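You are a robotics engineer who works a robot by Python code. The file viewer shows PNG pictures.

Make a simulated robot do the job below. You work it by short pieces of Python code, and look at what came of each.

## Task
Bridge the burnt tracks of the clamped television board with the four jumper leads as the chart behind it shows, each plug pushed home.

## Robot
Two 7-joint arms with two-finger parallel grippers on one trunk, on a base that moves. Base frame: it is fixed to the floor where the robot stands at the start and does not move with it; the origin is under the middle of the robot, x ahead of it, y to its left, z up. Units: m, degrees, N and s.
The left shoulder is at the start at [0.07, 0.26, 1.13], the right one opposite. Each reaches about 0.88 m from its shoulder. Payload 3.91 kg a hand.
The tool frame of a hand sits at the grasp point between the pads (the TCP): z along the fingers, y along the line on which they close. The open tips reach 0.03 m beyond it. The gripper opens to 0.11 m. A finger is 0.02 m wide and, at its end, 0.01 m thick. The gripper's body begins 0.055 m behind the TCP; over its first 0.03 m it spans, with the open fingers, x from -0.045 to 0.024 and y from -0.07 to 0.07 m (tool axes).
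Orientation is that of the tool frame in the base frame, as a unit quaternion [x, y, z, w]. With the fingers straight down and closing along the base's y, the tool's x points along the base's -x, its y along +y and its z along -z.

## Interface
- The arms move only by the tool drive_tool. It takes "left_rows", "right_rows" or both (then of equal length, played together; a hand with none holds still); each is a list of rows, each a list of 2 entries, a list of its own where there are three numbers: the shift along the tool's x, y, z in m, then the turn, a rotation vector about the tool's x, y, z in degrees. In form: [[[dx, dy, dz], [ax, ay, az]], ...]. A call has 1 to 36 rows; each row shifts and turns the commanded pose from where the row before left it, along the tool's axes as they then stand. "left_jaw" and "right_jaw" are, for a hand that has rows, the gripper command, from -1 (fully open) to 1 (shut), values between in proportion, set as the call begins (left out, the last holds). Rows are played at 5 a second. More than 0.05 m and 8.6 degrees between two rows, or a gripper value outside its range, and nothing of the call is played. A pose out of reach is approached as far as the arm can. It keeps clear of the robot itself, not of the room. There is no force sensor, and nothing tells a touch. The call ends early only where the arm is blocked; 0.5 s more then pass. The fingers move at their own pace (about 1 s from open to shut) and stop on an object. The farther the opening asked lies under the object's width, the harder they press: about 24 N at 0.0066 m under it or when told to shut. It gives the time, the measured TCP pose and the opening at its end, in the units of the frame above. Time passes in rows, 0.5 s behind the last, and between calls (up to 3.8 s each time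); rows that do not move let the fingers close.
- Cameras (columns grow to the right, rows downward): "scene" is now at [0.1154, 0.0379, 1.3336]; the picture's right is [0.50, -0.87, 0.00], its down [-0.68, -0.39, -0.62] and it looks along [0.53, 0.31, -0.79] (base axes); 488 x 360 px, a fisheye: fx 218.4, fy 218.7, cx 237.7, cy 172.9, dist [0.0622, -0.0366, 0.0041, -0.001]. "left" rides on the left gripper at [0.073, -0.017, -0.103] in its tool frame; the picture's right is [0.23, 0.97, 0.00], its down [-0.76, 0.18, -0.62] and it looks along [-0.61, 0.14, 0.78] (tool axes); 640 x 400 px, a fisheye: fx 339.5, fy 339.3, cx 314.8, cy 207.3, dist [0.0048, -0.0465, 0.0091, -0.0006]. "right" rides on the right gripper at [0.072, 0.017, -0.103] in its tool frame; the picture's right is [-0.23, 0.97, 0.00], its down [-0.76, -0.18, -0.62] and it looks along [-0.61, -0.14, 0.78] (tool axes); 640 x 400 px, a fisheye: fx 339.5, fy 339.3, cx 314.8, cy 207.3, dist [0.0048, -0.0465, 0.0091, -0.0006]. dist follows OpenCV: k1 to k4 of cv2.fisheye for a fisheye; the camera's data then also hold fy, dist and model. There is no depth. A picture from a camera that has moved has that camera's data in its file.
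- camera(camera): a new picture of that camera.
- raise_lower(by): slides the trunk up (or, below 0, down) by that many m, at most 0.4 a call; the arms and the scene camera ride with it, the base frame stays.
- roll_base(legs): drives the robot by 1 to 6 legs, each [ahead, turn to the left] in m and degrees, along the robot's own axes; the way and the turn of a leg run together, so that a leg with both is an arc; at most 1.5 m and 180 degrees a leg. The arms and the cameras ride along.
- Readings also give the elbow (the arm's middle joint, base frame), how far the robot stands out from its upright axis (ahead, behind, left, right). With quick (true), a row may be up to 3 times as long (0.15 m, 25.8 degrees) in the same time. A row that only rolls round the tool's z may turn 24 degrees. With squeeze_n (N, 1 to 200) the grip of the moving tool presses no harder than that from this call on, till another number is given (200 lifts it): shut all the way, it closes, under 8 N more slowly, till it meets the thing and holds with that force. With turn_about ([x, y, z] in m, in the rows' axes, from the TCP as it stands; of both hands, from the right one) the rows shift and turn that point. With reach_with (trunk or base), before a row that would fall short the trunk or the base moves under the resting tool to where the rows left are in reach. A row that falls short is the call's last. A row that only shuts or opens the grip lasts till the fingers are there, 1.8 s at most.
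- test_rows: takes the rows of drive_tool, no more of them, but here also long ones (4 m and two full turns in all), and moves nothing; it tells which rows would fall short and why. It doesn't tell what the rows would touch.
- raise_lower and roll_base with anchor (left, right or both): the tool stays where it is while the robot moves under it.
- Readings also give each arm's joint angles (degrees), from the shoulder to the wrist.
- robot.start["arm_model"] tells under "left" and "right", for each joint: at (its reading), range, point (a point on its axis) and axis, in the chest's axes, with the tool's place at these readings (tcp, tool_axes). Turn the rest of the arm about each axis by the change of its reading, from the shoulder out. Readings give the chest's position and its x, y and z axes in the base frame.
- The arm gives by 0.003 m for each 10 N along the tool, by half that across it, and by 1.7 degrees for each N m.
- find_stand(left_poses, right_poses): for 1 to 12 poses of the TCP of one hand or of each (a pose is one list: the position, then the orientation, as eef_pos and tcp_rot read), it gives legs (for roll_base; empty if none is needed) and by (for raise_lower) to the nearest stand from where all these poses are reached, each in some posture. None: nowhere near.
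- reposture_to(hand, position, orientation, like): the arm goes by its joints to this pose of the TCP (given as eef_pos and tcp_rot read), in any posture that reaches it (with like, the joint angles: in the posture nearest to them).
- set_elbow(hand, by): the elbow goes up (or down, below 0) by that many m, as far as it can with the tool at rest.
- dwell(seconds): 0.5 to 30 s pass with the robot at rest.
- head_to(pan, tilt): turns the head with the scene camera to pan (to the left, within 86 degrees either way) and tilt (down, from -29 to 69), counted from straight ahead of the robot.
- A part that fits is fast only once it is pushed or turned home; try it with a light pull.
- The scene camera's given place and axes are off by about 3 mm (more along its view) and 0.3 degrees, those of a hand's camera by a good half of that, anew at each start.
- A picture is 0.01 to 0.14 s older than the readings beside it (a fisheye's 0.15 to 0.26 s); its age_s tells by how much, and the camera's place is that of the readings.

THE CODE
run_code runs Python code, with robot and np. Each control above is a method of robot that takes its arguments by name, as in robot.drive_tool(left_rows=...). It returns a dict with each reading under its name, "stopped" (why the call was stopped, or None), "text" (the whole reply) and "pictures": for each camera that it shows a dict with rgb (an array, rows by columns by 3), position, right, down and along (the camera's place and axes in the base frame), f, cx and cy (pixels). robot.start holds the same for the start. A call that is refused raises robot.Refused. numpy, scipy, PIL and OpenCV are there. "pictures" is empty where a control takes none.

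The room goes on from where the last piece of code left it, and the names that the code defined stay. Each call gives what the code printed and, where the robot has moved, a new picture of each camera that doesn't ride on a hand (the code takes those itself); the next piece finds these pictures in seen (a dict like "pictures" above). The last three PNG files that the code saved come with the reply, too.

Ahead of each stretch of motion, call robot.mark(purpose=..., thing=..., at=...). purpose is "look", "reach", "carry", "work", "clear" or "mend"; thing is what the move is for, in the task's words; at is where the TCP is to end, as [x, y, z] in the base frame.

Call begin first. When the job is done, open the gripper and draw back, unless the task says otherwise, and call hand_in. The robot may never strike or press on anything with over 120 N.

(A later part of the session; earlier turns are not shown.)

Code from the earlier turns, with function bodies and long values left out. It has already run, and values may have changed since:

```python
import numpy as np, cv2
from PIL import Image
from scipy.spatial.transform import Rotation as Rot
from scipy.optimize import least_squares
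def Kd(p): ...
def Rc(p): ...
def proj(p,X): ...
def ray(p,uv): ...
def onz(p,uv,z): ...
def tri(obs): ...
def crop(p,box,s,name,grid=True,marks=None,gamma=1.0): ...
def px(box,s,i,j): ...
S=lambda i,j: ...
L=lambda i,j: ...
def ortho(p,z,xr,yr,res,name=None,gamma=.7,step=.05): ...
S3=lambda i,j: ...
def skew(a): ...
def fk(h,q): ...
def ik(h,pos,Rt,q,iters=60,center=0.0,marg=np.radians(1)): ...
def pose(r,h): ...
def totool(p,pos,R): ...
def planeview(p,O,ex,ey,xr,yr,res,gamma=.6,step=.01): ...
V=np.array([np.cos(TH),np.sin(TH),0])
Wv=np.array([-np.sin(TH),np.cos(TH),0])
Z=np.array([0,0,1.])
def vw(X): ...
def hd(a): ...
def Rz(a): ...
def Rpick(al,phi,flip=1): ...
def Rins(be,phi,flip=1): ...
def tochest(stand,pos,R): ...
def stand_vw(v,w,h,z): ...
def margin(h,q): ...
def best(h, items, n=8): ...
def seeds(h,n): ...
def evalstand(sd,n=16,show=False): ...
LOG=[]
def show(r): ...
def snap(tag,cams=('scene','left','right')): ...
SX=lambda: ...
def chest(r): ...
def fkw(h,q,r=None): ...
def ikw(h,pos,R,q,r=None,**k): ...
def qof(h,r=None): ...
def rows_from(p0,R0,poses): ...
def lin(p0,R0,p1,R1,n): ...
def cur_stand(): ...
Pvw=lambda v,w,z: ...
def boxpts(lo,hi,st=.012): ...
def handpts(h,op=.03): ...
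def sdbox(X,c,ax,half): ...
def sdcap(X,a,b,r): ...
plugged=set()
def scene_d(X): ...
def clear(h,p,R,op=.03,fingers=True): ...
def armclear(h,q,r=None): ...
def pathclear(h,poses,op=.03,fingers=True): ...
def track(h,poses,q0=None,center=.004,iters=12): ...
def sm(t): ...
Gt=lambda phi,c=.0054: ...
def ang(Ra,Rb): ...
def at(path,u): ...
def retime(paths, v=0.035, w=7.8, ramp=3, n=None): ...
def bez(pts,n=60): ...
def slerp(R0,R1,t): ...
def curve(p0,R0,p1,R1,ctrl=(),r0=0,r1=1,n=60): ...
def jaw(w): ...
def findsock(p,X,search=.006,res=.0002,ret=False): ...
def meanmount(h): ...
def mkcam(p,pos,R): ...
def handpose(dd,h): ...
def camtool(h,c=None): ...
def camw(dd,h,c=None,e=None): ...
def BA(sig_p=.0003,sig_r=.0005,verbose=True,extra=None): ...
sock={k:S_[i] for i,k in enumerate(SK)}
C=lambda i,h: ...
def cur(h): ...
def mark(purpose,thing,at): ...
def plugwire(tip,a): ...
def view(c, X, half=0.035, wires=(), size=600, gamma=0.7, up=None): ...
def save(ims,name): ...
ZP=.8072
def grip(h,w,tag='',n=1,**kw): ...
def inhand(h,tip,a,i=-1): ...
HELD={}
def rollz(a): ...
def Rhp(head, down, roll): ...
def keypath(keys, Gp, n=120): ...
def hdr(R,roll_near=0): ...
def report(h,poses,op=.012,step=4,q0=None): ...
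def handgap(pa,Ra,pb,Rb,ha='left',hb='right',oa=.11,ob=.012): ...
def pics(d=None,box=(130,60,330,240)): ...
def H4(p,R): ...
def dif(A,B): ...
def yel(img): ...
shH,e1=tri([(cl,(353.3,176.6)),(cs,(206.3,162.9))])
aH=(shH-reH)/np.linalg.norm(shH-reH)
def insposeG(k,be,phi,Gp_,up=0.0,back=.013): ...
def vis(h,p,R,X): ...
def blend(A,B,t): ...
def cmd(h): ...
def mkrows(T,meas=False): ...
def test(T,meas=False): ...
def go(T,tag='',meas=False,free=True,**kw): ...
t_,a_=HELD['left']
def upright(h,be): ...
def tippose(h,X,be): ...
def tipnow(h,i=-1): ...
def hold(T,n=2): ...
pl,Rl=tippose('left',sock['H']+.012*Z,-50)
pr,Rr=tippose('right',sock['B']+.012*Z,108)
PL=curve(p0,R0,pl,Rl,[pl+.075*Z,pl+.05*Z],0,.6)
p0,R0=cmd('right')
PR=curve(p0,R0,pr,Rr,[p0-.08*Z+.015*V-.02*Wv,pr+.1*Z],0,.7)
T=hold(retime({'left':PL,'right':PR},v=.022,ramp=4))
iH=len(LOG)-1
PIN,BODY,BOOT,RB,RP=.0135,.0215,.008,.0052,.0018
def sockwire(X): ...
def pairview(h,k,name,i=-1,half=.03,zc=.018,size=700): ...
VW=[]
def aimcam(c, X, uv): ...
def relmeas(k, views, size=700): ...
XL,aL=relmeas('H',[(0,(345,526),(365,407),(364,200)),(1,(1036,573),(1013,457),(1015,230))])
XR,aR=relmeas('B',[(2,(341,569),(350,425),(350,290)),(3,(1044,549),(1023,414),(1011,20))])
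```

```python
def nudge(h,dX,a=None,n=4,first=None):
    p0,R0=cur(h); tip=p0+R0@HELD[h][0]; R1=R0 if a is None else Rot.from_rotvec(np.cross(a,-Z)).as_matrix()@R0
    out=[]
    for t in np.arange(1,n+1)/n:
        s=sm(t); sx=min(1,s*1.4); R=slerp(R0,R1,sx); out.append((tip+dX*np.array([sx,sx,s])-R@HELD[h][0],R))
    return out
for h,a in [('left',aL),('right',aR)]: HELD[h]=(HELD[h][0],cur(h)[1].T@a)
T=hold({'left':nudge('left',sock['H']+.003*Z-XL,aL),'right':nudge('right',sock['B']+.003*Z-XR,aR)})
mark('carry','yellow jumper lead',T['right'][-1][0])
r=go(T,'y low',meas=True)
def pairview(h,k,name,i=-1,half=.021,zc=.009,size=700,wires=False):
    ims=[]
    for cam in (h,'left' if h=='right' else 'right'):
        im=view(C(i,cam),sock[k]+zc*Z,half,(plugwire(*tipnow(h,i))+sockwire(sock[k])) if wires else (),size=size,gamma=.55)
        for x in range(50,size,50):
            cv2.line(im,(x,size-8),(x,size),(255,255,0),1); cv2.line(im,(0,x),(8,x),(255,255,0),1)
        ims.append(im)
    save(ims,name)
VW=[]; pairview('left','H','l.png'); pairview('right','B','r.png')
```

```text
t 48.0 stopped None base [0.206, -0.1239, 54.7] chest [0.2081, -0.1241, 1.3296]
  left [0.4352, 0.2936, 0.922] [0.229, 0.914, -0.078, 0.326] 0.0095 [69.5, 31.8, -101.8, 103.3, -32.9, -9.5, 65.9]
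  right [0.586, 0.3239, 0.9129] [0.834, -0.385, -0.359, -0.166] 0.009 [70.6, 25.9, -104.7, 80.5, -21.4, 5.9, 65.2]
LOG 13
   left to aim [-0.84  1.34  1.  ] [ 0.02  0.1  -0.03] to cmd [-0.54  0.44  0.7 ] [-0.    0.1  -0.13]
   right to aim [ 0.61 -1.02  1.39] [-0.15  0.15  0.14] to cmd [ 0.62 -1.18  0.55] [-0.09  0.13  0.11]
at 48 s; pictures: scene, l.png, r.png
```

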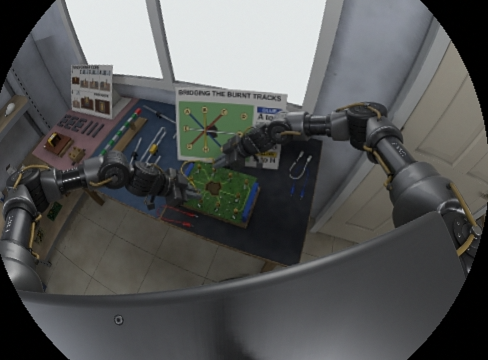

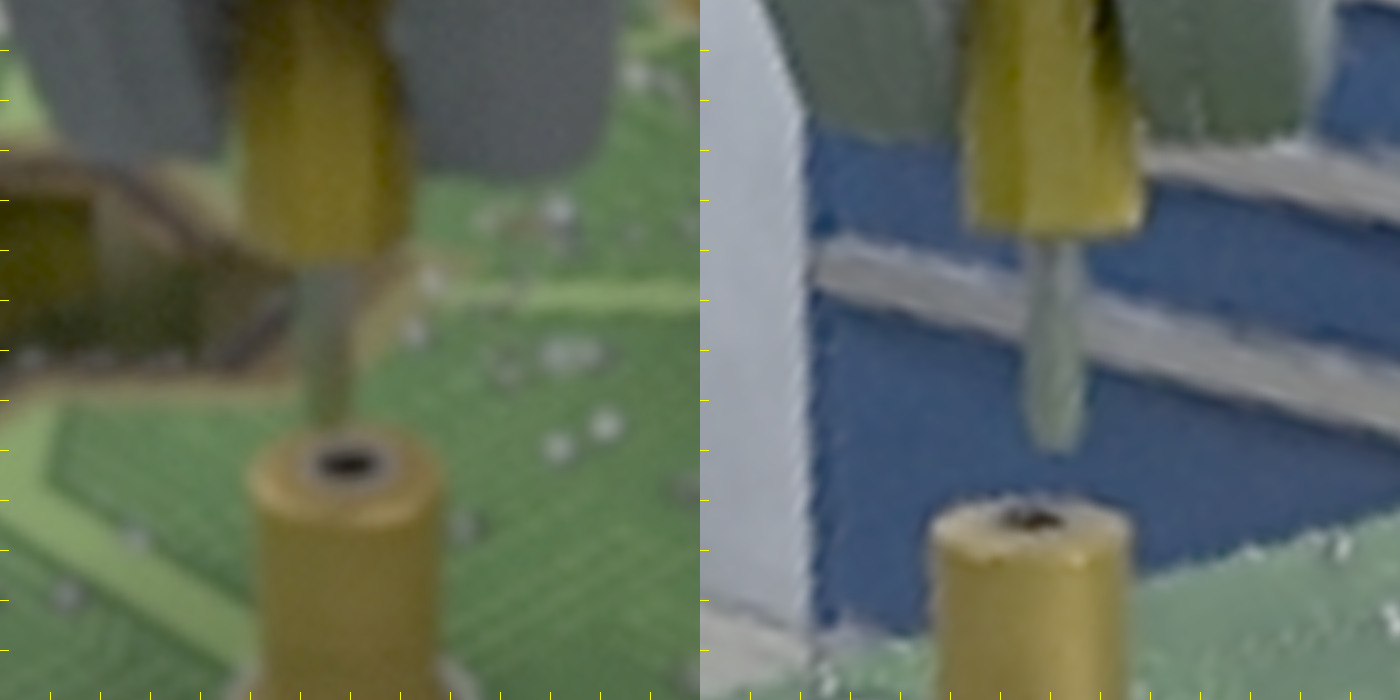

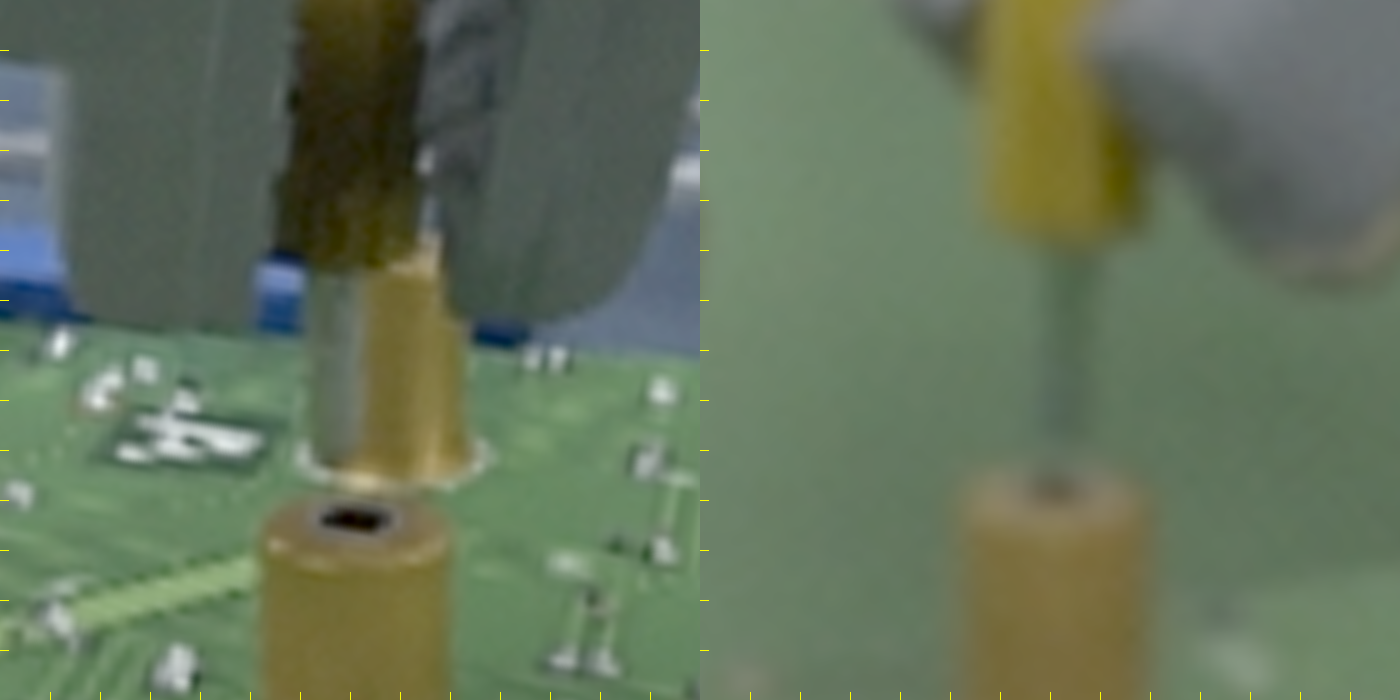

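```python
XL,aL=relmeas('H',[(0,(346,464),(328,428),(326,180)),(1,(1031,519),(1054,453),(1055,170))])
XR,aR=relmeas('B',[(2,(356,519),(340,466),(340,280)),(3,(1054,490),(1064,440),(1066,200))])
T=hold({'left':nudge('left',(sock['H']+.0015*Z-XL)*np.array([.85,.85,1]),None,3),'right':nudge('right',(sock['B']+.0015*Z-XR)*np.array([.85,.85,1]),None,3)})
r=go(T,'y low2',meas=True)
VW=[]; pairview('left','H','l.png'); pairview('right','B','r.png')
```

```text
H tip-socket mm [-1.32  1.8   3.68] res [-0.8  0.1 -0.8 -0.1] axis [-0.099  0.033 -0.995]
B tip-socket mm [-0.75 -0.62  3.46] res [-0.  0. -0. -0.] axis [-0.007  0.007 -1.   ]
t 49.2 stopped None base [0.206, -0.1239, 54.7] chest [0.2077, -0.1232, 1.3248]
  left [0.4367, 0.2929, 0.9187] [0.229, 0.914, -0.078, 0.326] 0.0095 [70.3, 31.5, -103.2, 103.5, -31.9, -9.6, 66.5]
  right [0.5881, 0.3237, 0.9117] [0.834, -0.384, -0.359, -0.165] 0.009 [71.7, 25.8, -106.5, 80.6, -20.2, 6.4, 66.3]
LOG 14
   left to aim [-0.98  0.22 -1.15] [-0.09 -0.1  -0.03] to cmd [-1.54  0.66 -0.45] [-0.09  0.   -0.16]
   right to aim [0.96 1.82 0.58] [ 0.04 -0.14 -0.03] to cmd [1.57 0.64 1.13] [-0.05 -0.01  0.08]
at 49 s; pictures: scene, l.png, r.png
```

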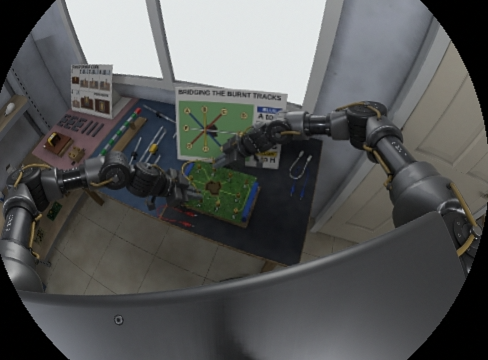

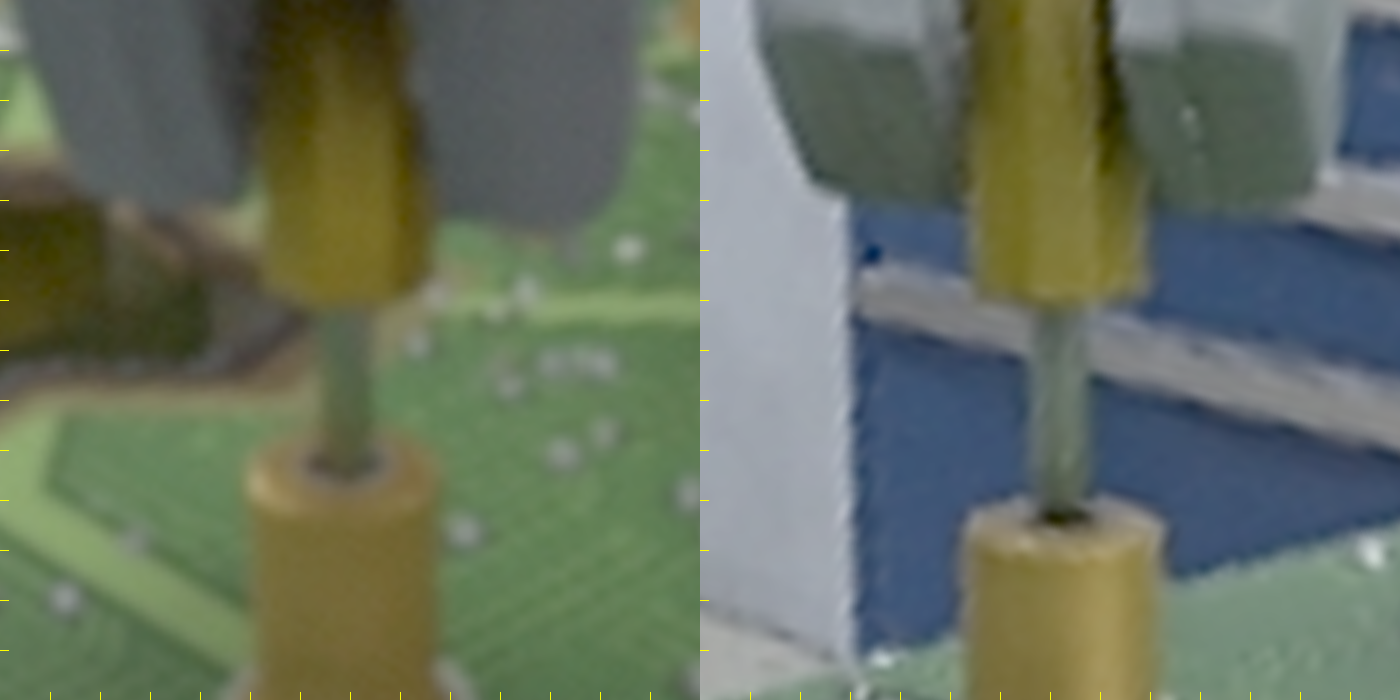

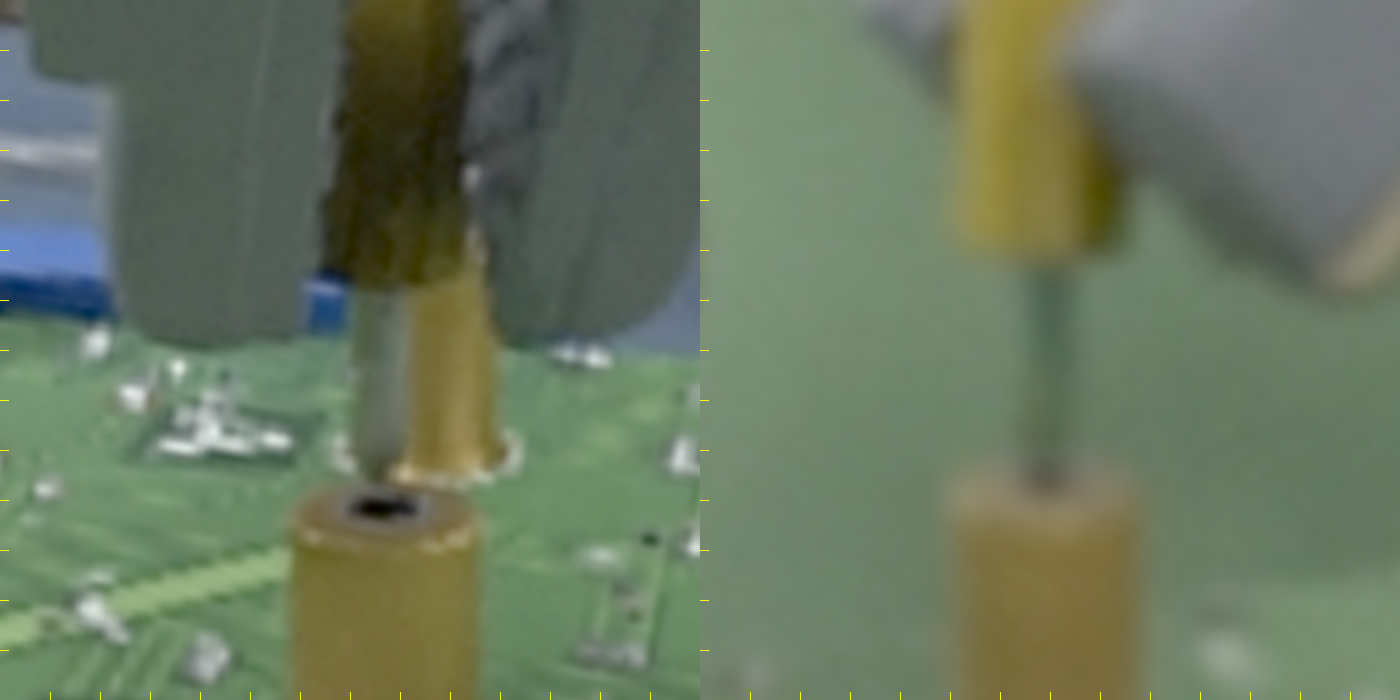

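```python
def push(h,dz,n=4,dxy=(0,0)): return nudge(h,np.array([dxy[0],dxy[1],-dz]),None,n)
T=hold({'left':push('left',.0055),'right':push('right',.0068)})
mark('work','plugs of the yellow jumper lead',T['right'][-1][0]-.009*Z)
r=go(T,'y in1',meas=True)
VW=[]; pairview('left','H','l.png'); pairview('right','B','r.png')
```

```text
t 50.7 stopped None base [0.206, -0.1239, 54.7] chest [0.2072, -0.1236, 1.3249]
  left [0.4389, 0.2919, 0.9141] [0.228, 0.914, -0.075, 0.326] 0.0095 [69.8, 31.1, -103.2, 102.8, -31.6, -9.7, 66.0]
  right [0.587, 0.3235, 0.9065] [0.833, -0.385, -0.36, -0.166] 0.009 [71.0, 25.5, -106.5, 79.7, -19.8, 6.7, 65.7]
LOG 15
   left to aim [ 2.41 -2.41  1.01] [0.21 0.02 0.03] to cmd [ 0.88 -1.77  0.55] [ 0.12  0.02 -0.13]
   right to aim [-0.74 -1.91  0.79] [-0.01  0.09  0.01] to cmd [ 0.83 -1.28  1.92] [-0.06  0.09  0.09]
at 51 s; pictures: scene, l.png, r.png
```

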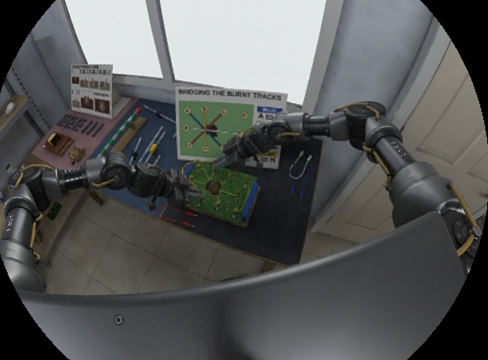

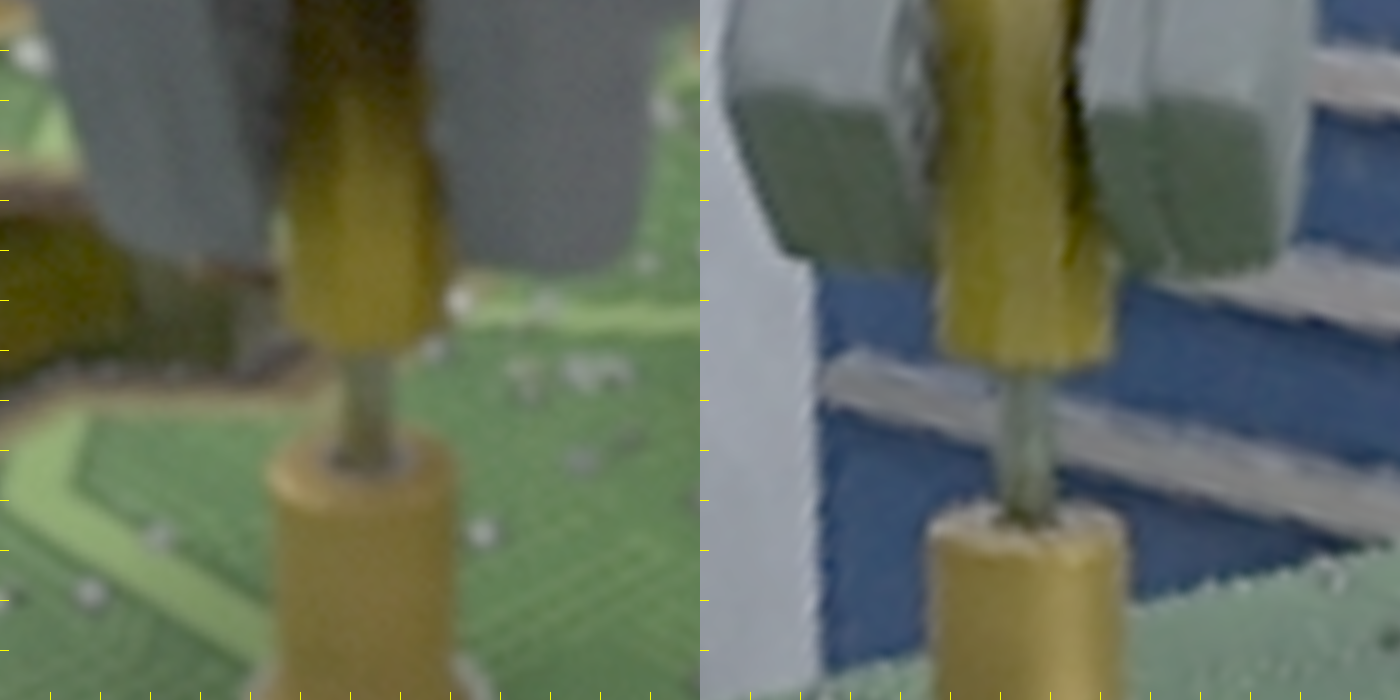

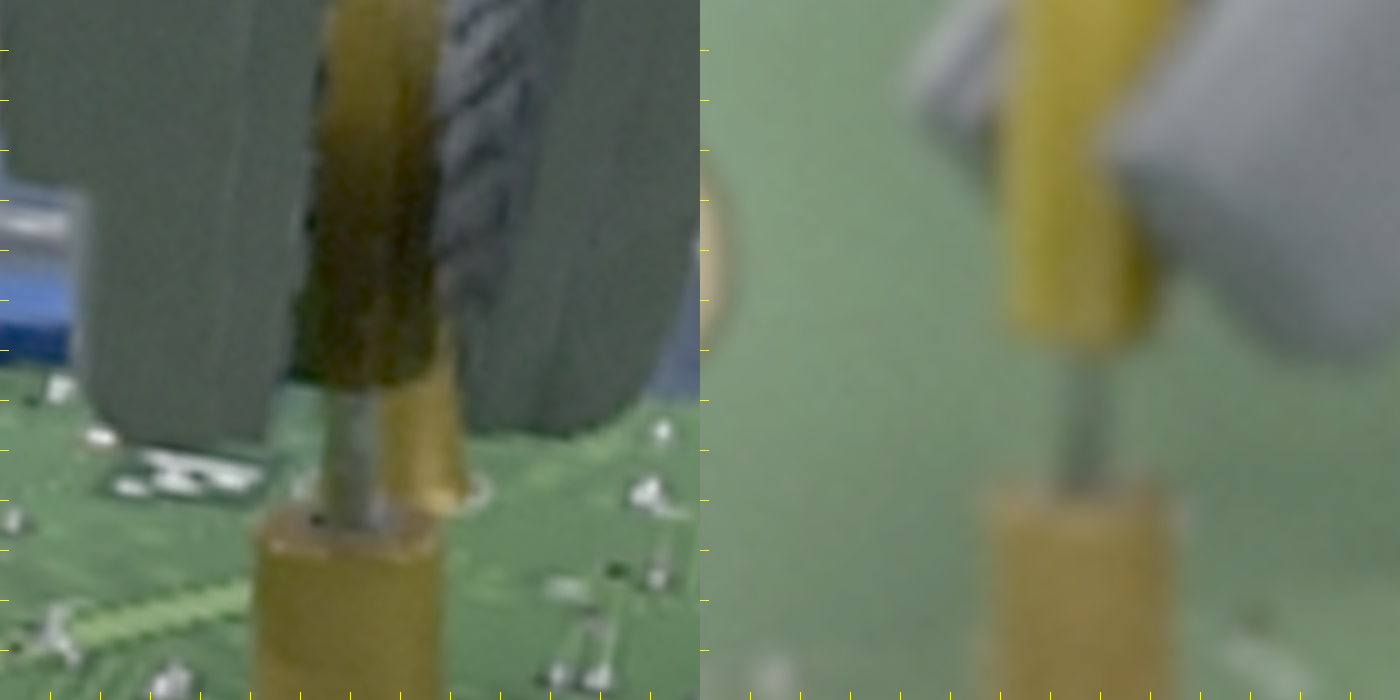

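```python
T=hold({'left':push('left',.0125,5),'right':push('right',.012,5)})
r=go(T,'y in2',meas=True)
VW=[]; pairview('left','H','l.png'); pairview('right','B','r.png')
```

```text
t 52.2 stopped None base [0.206, -0.1239, 54.7] chest [0.2063, -0.1248, 1.3263]
  left [0.4371, 0.2925, 0.9033] [0.229, 0.913, -0.076, 0.328] 0.0095 [68.4, 30.9, -103.3, 101.3, -30.5, -9.2, 64.3]
  right [0.586, 0.3237, 0.8965] [0.832, -0.384, -0.361, -0.173] 0.009 [69.7, 25.3, -106.4, 78.6, -18.5, 6.7, 64.4]
LOG 16
   left to aim [-1.63  3.14  2.96] [-0.09 -0.25 -0.1 ] to cmd [-0.76  1.4   3.51] [ 0.03 -0.23 -0.23]
   right to aim [ 0.46 -0.23  4.07] [ 0.79 -0.   -0.19] to cmd [ 1.27 -1.52  5.99] [ 0.74  0.08 -0.1 ]
at 52 s; pictures: scene, l.png, r.png
```

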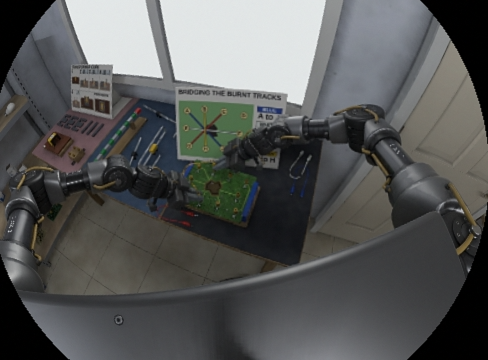

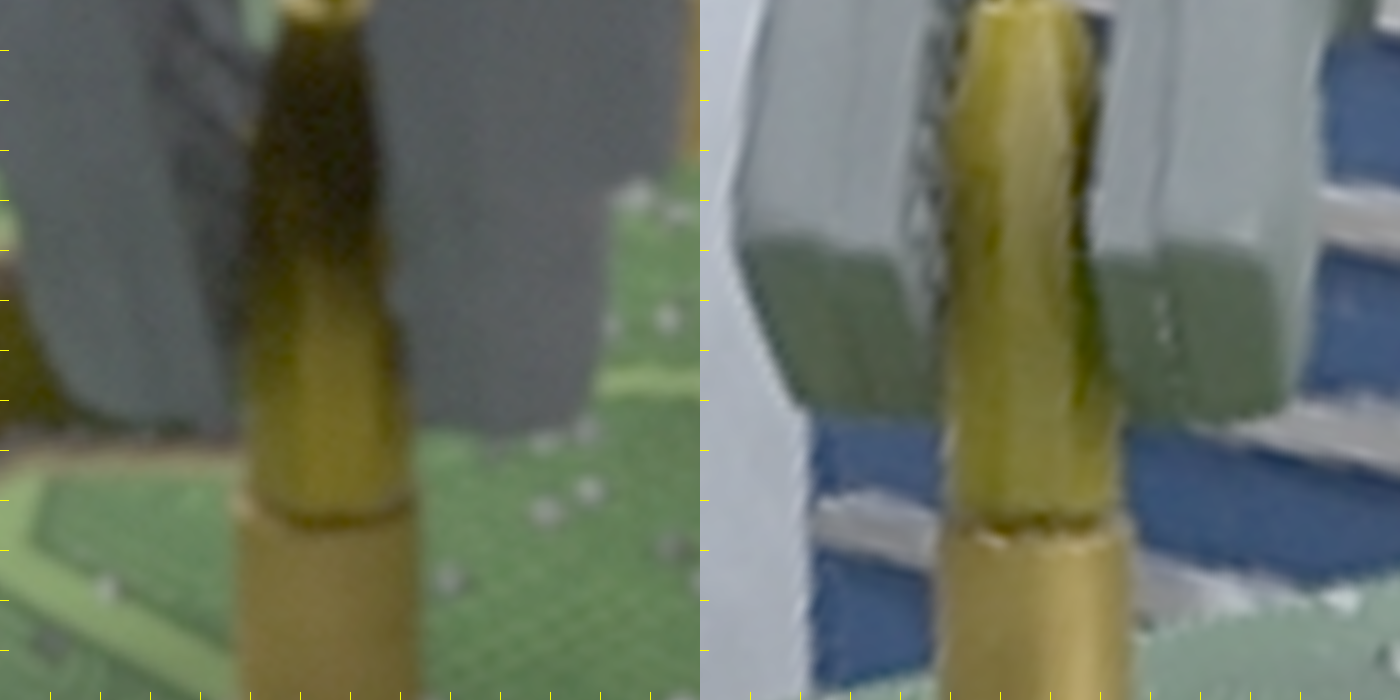

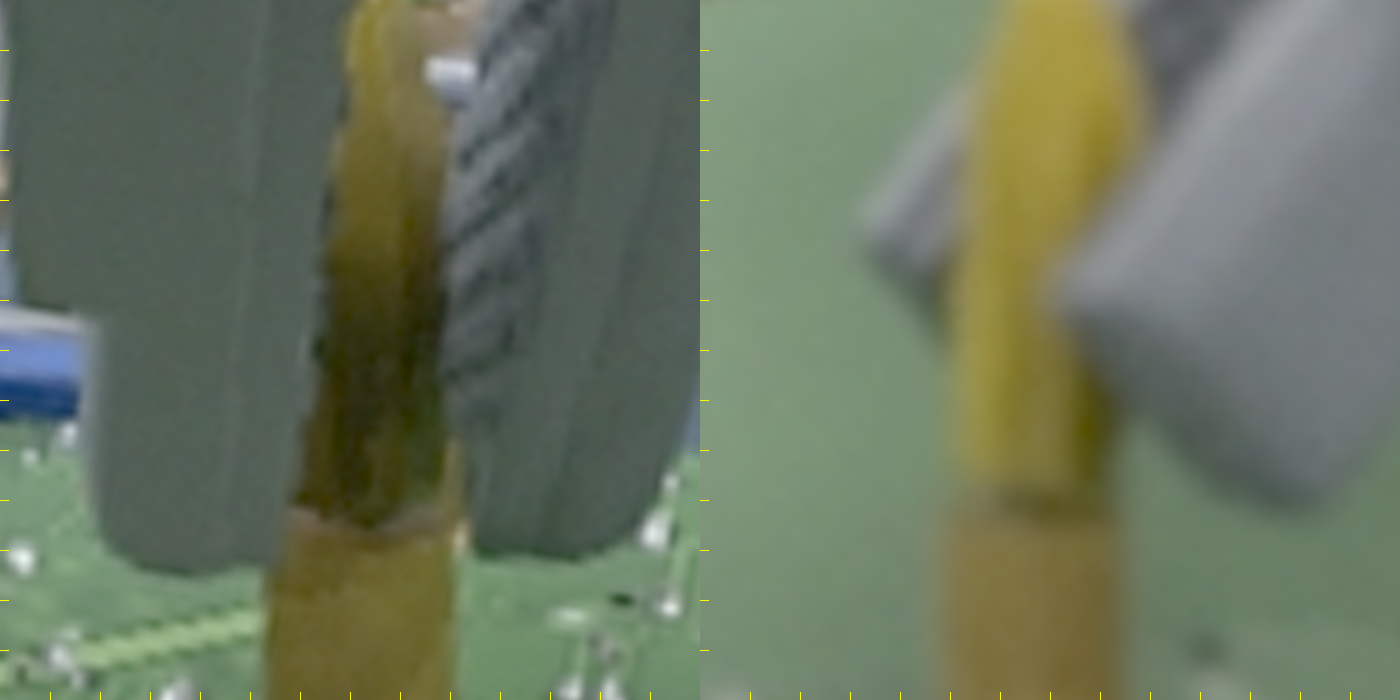

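```python
T=hold({'left':push('left',.003,3),'right':push('right',.0025,3)})
r=go(T,'y in3',meas=True)
def seatview(h,k,idx,name):
    o='left' if h=='right' else 'right'; rows=[]
    for cam in (h,o):
        rows.append(np.hstack([view(C(i,cam),sock[k]+.002*Z,.014,size=400,gamma=.55) for i in idx]))
    Image.fromarray(np.vstack(rows)).save(name)
seatview('left','H',[15,16,17],'l.png'); seatview('right','B',[15,16,17],'r.png')
```

```text
t 53.3 stopped None base [0.2059, -0.1239, 54.7] chest [0.2059, -0.1257, 1.3259]
  left [0.437, 0.2925, 0.9031] [0.229, 0.913, -0.075, 0.328] 0.0095 [68.3, 30.9, -103.3, 101.1, -30.4, -9.2, 64.1]
  right [0.5876, 0.3233, 0.8953] [0.832, -0.384, -0.361, -0.173] 0.009 [69.5, 25.1, -106.4, 78.0, -18.5, 7.1, 64.2]
LOG 17
   left to aim [-0.12 -0.09  2.75] [ 0.07 -0.1   0.03] to cmd [-0.86  1.31  6.27] [ 0.1  -0.33 -0.2 ]
   right to aim [0.08 1.06 0.86] [ 0.04 -0.01 -0.04] to cmd [ 1.35 -0.43  6.85] [ 0.78  0.07 -0.15]
at 53 s; pictures: scene, l.png, r.png
```

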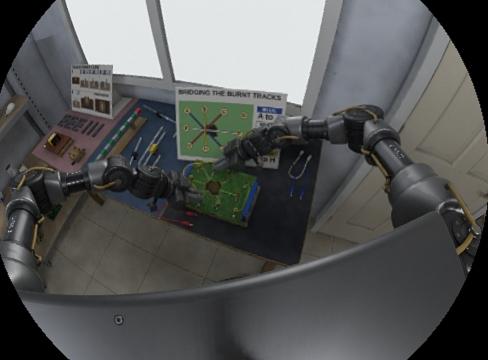

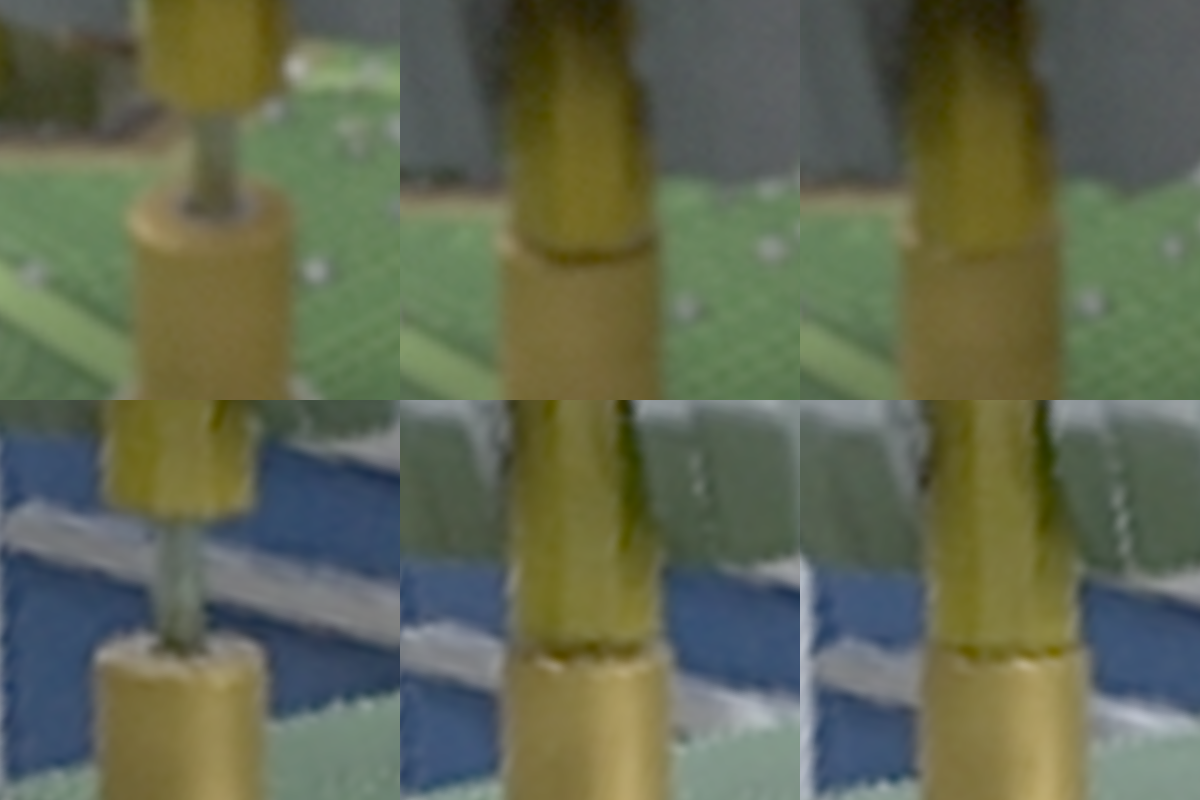

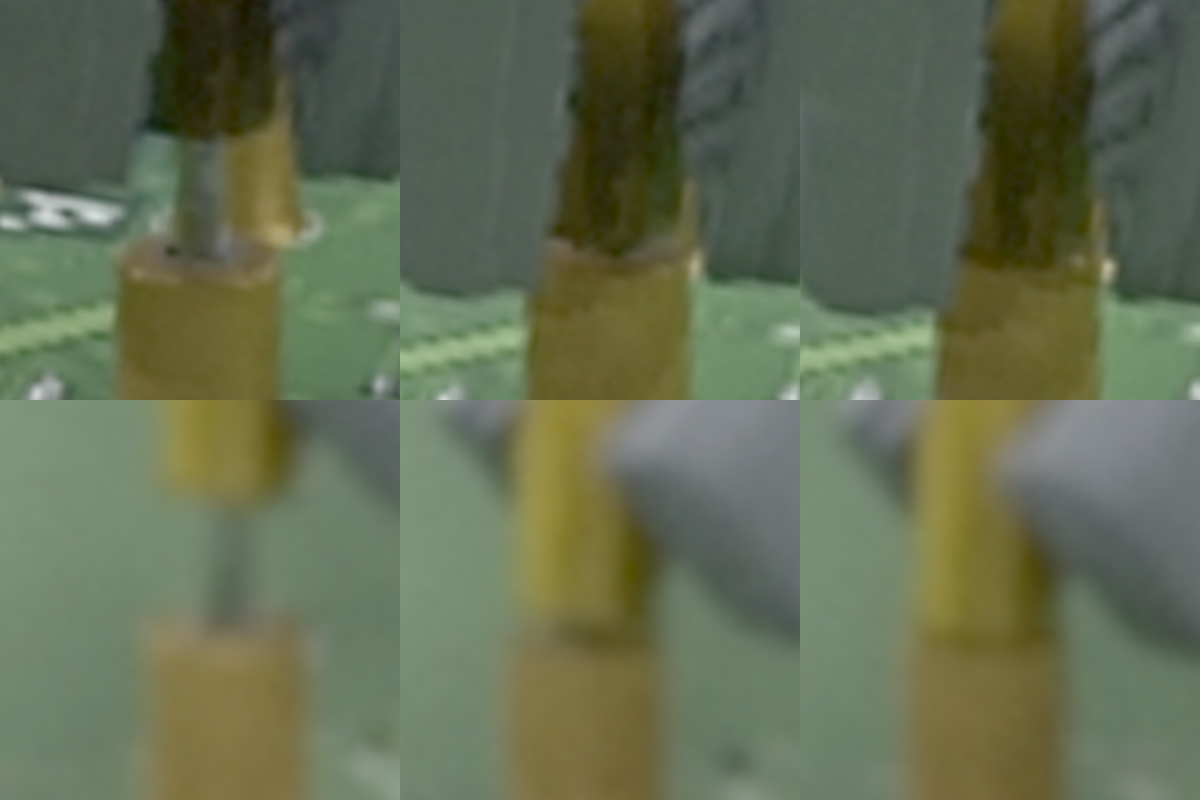

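```python
T=hold({'left':push('left',-.0082,4),'right':push('right',-.0073,4)})
r=go(T,'y pull',meas=True)
seatview('left','H',[16,17,18],'l.png'); seatview('right','B',[16,17,18],'r.png')
```

```text
t 55.3 stopped None base [0.2059, -0.1239, 54.7] chest [0.2085, -0.1239, 1.3269]
  left [0.4378, 0.2916, 0.9048] [0.228, 0.915, -0.078, 0.324] 0.0095 [68.7, 31.0, -103.1, 101.8, -31.3, -9.5, 65.0]
  right [0.5875, 0.3238, 0.8957] [0.834, -0.386, -0.357, -0.168] 0.009 [69.9, 25.1, -106.4, 78.8, -19.5, 6.3, 64.8]
LOG 18
   left to aim [ 1.61 -1.01 -5.76] [-0.16  0.49 -0.01] to cmd [0.7  0.29 0.51] [-0.06  0.16 -0.21]
   right to aim [-0.99  0.24 -7.3 ] [-0.83 -0.22  0.09] to cmd [ 0.36 -0.28 -0.44] [-0.04 -0.15 -0.06]
at 55 s; pictures: scene, l.png, r.png
```

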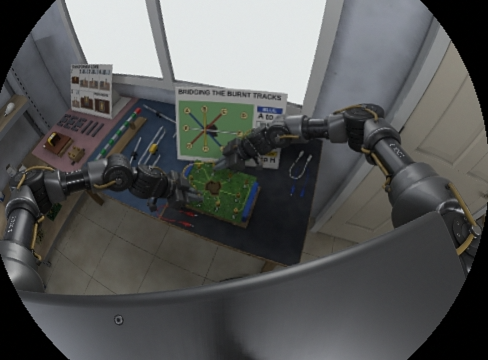

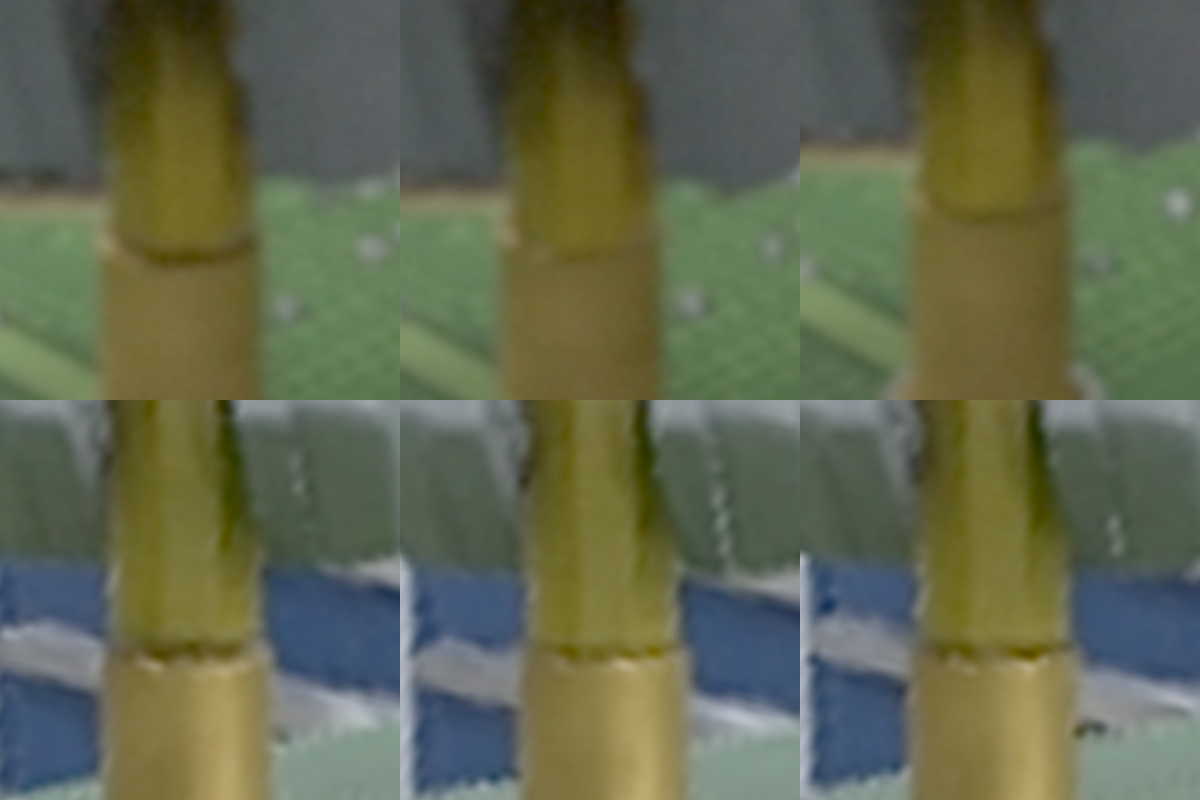

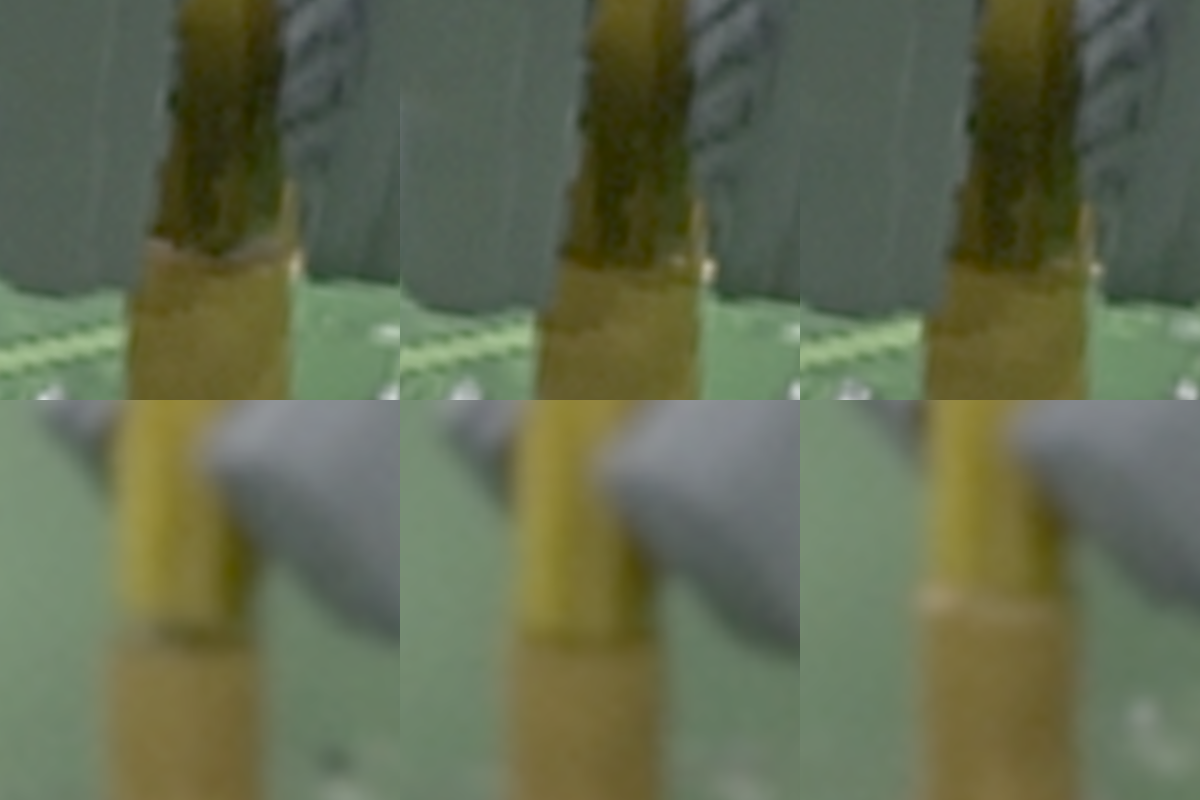

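```python
def shift(a,b,box):
    x0,y0,x1,y1=box; A_=cv2.cvtColor(a,cv2.COLOR_RGB2LAB).astype(np.float32); B_=cv2.cvtColor(b,cv2.COLOR_RGB2LAB).astype(np.float32)
    s=cv2.matchTemplate(B_,A_[y0:y1,x0:x1],cv2.TM_SQDIFF); i,j=np.unravel_index(s.argmin(),s.shape); return j-x0,i-y0
for h,k in [('left','H'),('right','B')]:
    o='left' if h=='right' else 'right'
    ims=[view(C(i,o),sock[k]+.006*Z,.035,size=700,gamma=.55) for i in (16,17,18)]
    save([im[:,200:500] for im in ims],h[0]+'.png')
    for j in (0,2):
        up=shift(ims[1],ims[j],(300,80,400,200)); lo=shift(ims[1],ims[j],(280,480,430,660)); print(k,j,up,lo,'plug rise mm',(lo[1]-up[1])*.1)
```

```text
H 0 (np.int64(-10), np.int64(-12)) (np.int64(-12), np.int64(2)) plug rise mm 1.4000000000000001
H 2 (np.int64(-3), np.int64(-15)) (np.int64(-7), np.int64(0)) plug rise mm 1.5
B 0 (np.int64(2), np.int64(-8)) (np.int64(-1), np.int64(6)) plug rise mm 1.4000000000000001
B 2 (np.int64(7), np.int64(-25)) (np.int64(10), np.int64(-27)) plug rise mm -0.2
at 55 s; pictures: l.png, r.png
```

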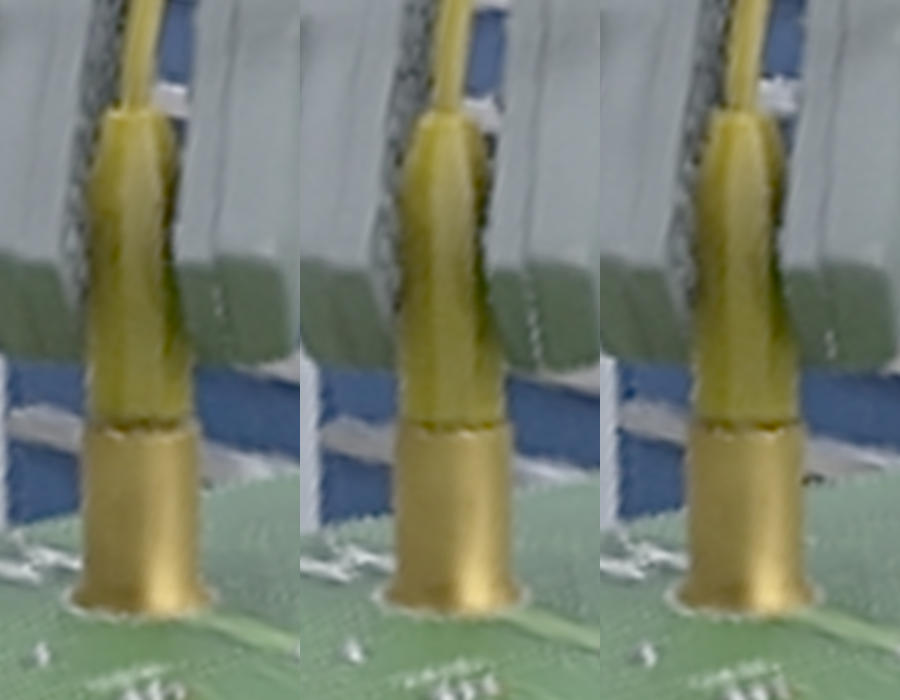

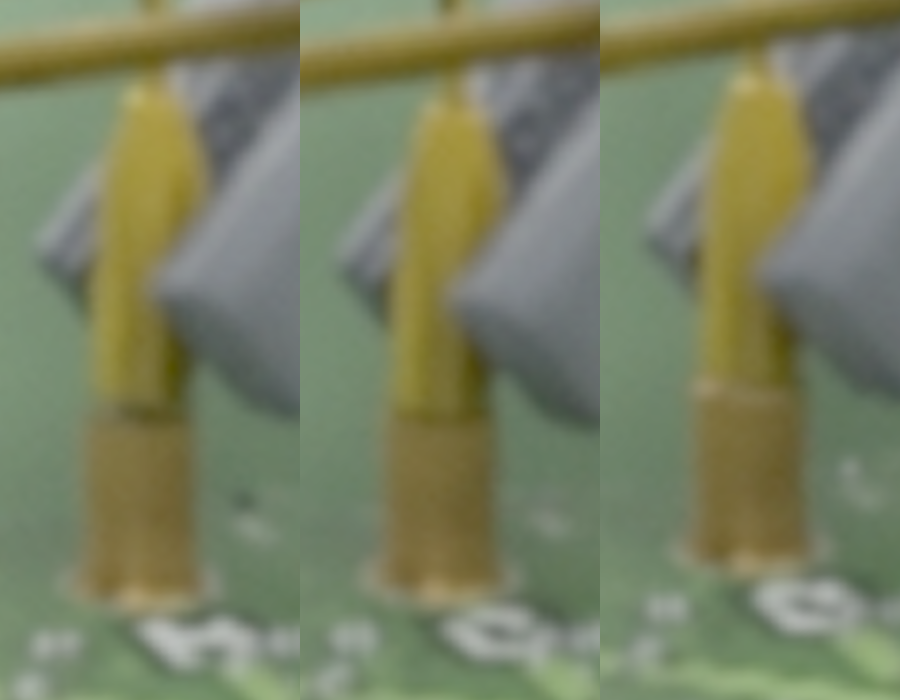

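```python
plugged|={'B','H'}
def orth(c,z,vr,wr,res=.0004,gamma=.65):
    vs=np.arange(vr[1],vr[0],-res); ws=np.arange(wr[1],wr[0],-res); VV,WW=np.meshgrid(vs,ws,indexing='ij')
    uv=proj(c,VV.ravel()[:,None]*V+WW.ravel()[:,None]*Wv+z*Z).reshape(VV.shape+(2,)).astype(np.float32)
    im=cv2.remap((255*(c['rgb']/255.)**gamma).astype(np.uint8),uv[...,0],uv[...,1],cv2.INTER_CUBIC)
    for v in np.arange(np.ceil(vr[0]/.02)*.02,vr[1],.02):
        i=int(round((vr[1]-v)/res)); cv2.putText(im,'%.2f'%v,(2,i+4),0,.35,(255,255,0),1)
        for w in np.arange(np.ceil(wr[0]/.02)*.02,wr[1],.02): cv2.drawMarker(im,(int(round((wr[1]-w)/res)),i),(0,255,255),cv2.MARKER_CROSS,4,1)
    for w in np.arange(np.ceil(wr[0]/.02)*.02,wr[1],.02): cv2.putText(im,'%.2f'%w,(int(round((wr[1]-w)/res))-14,12),0,.35,(255,255,0),1)
    return im
save([orth(LOG[0]['scene'],ZP,(.40,.54),(.05,.29)),orth(LOG[8]['scene'],ZP,(.40,.54),(.05,.29))],'l.png')
crop(LOG[-1]['scene'],(150,140,270,235),10,'s.png',gamma=.7)
Image.fromarray(LOG[-1]['left']['rgb']).resize((1280,800),Image.LANCZOS).save('r.png')
```

```text
at 55 s; pictures: l.png, s.png, r.png
```

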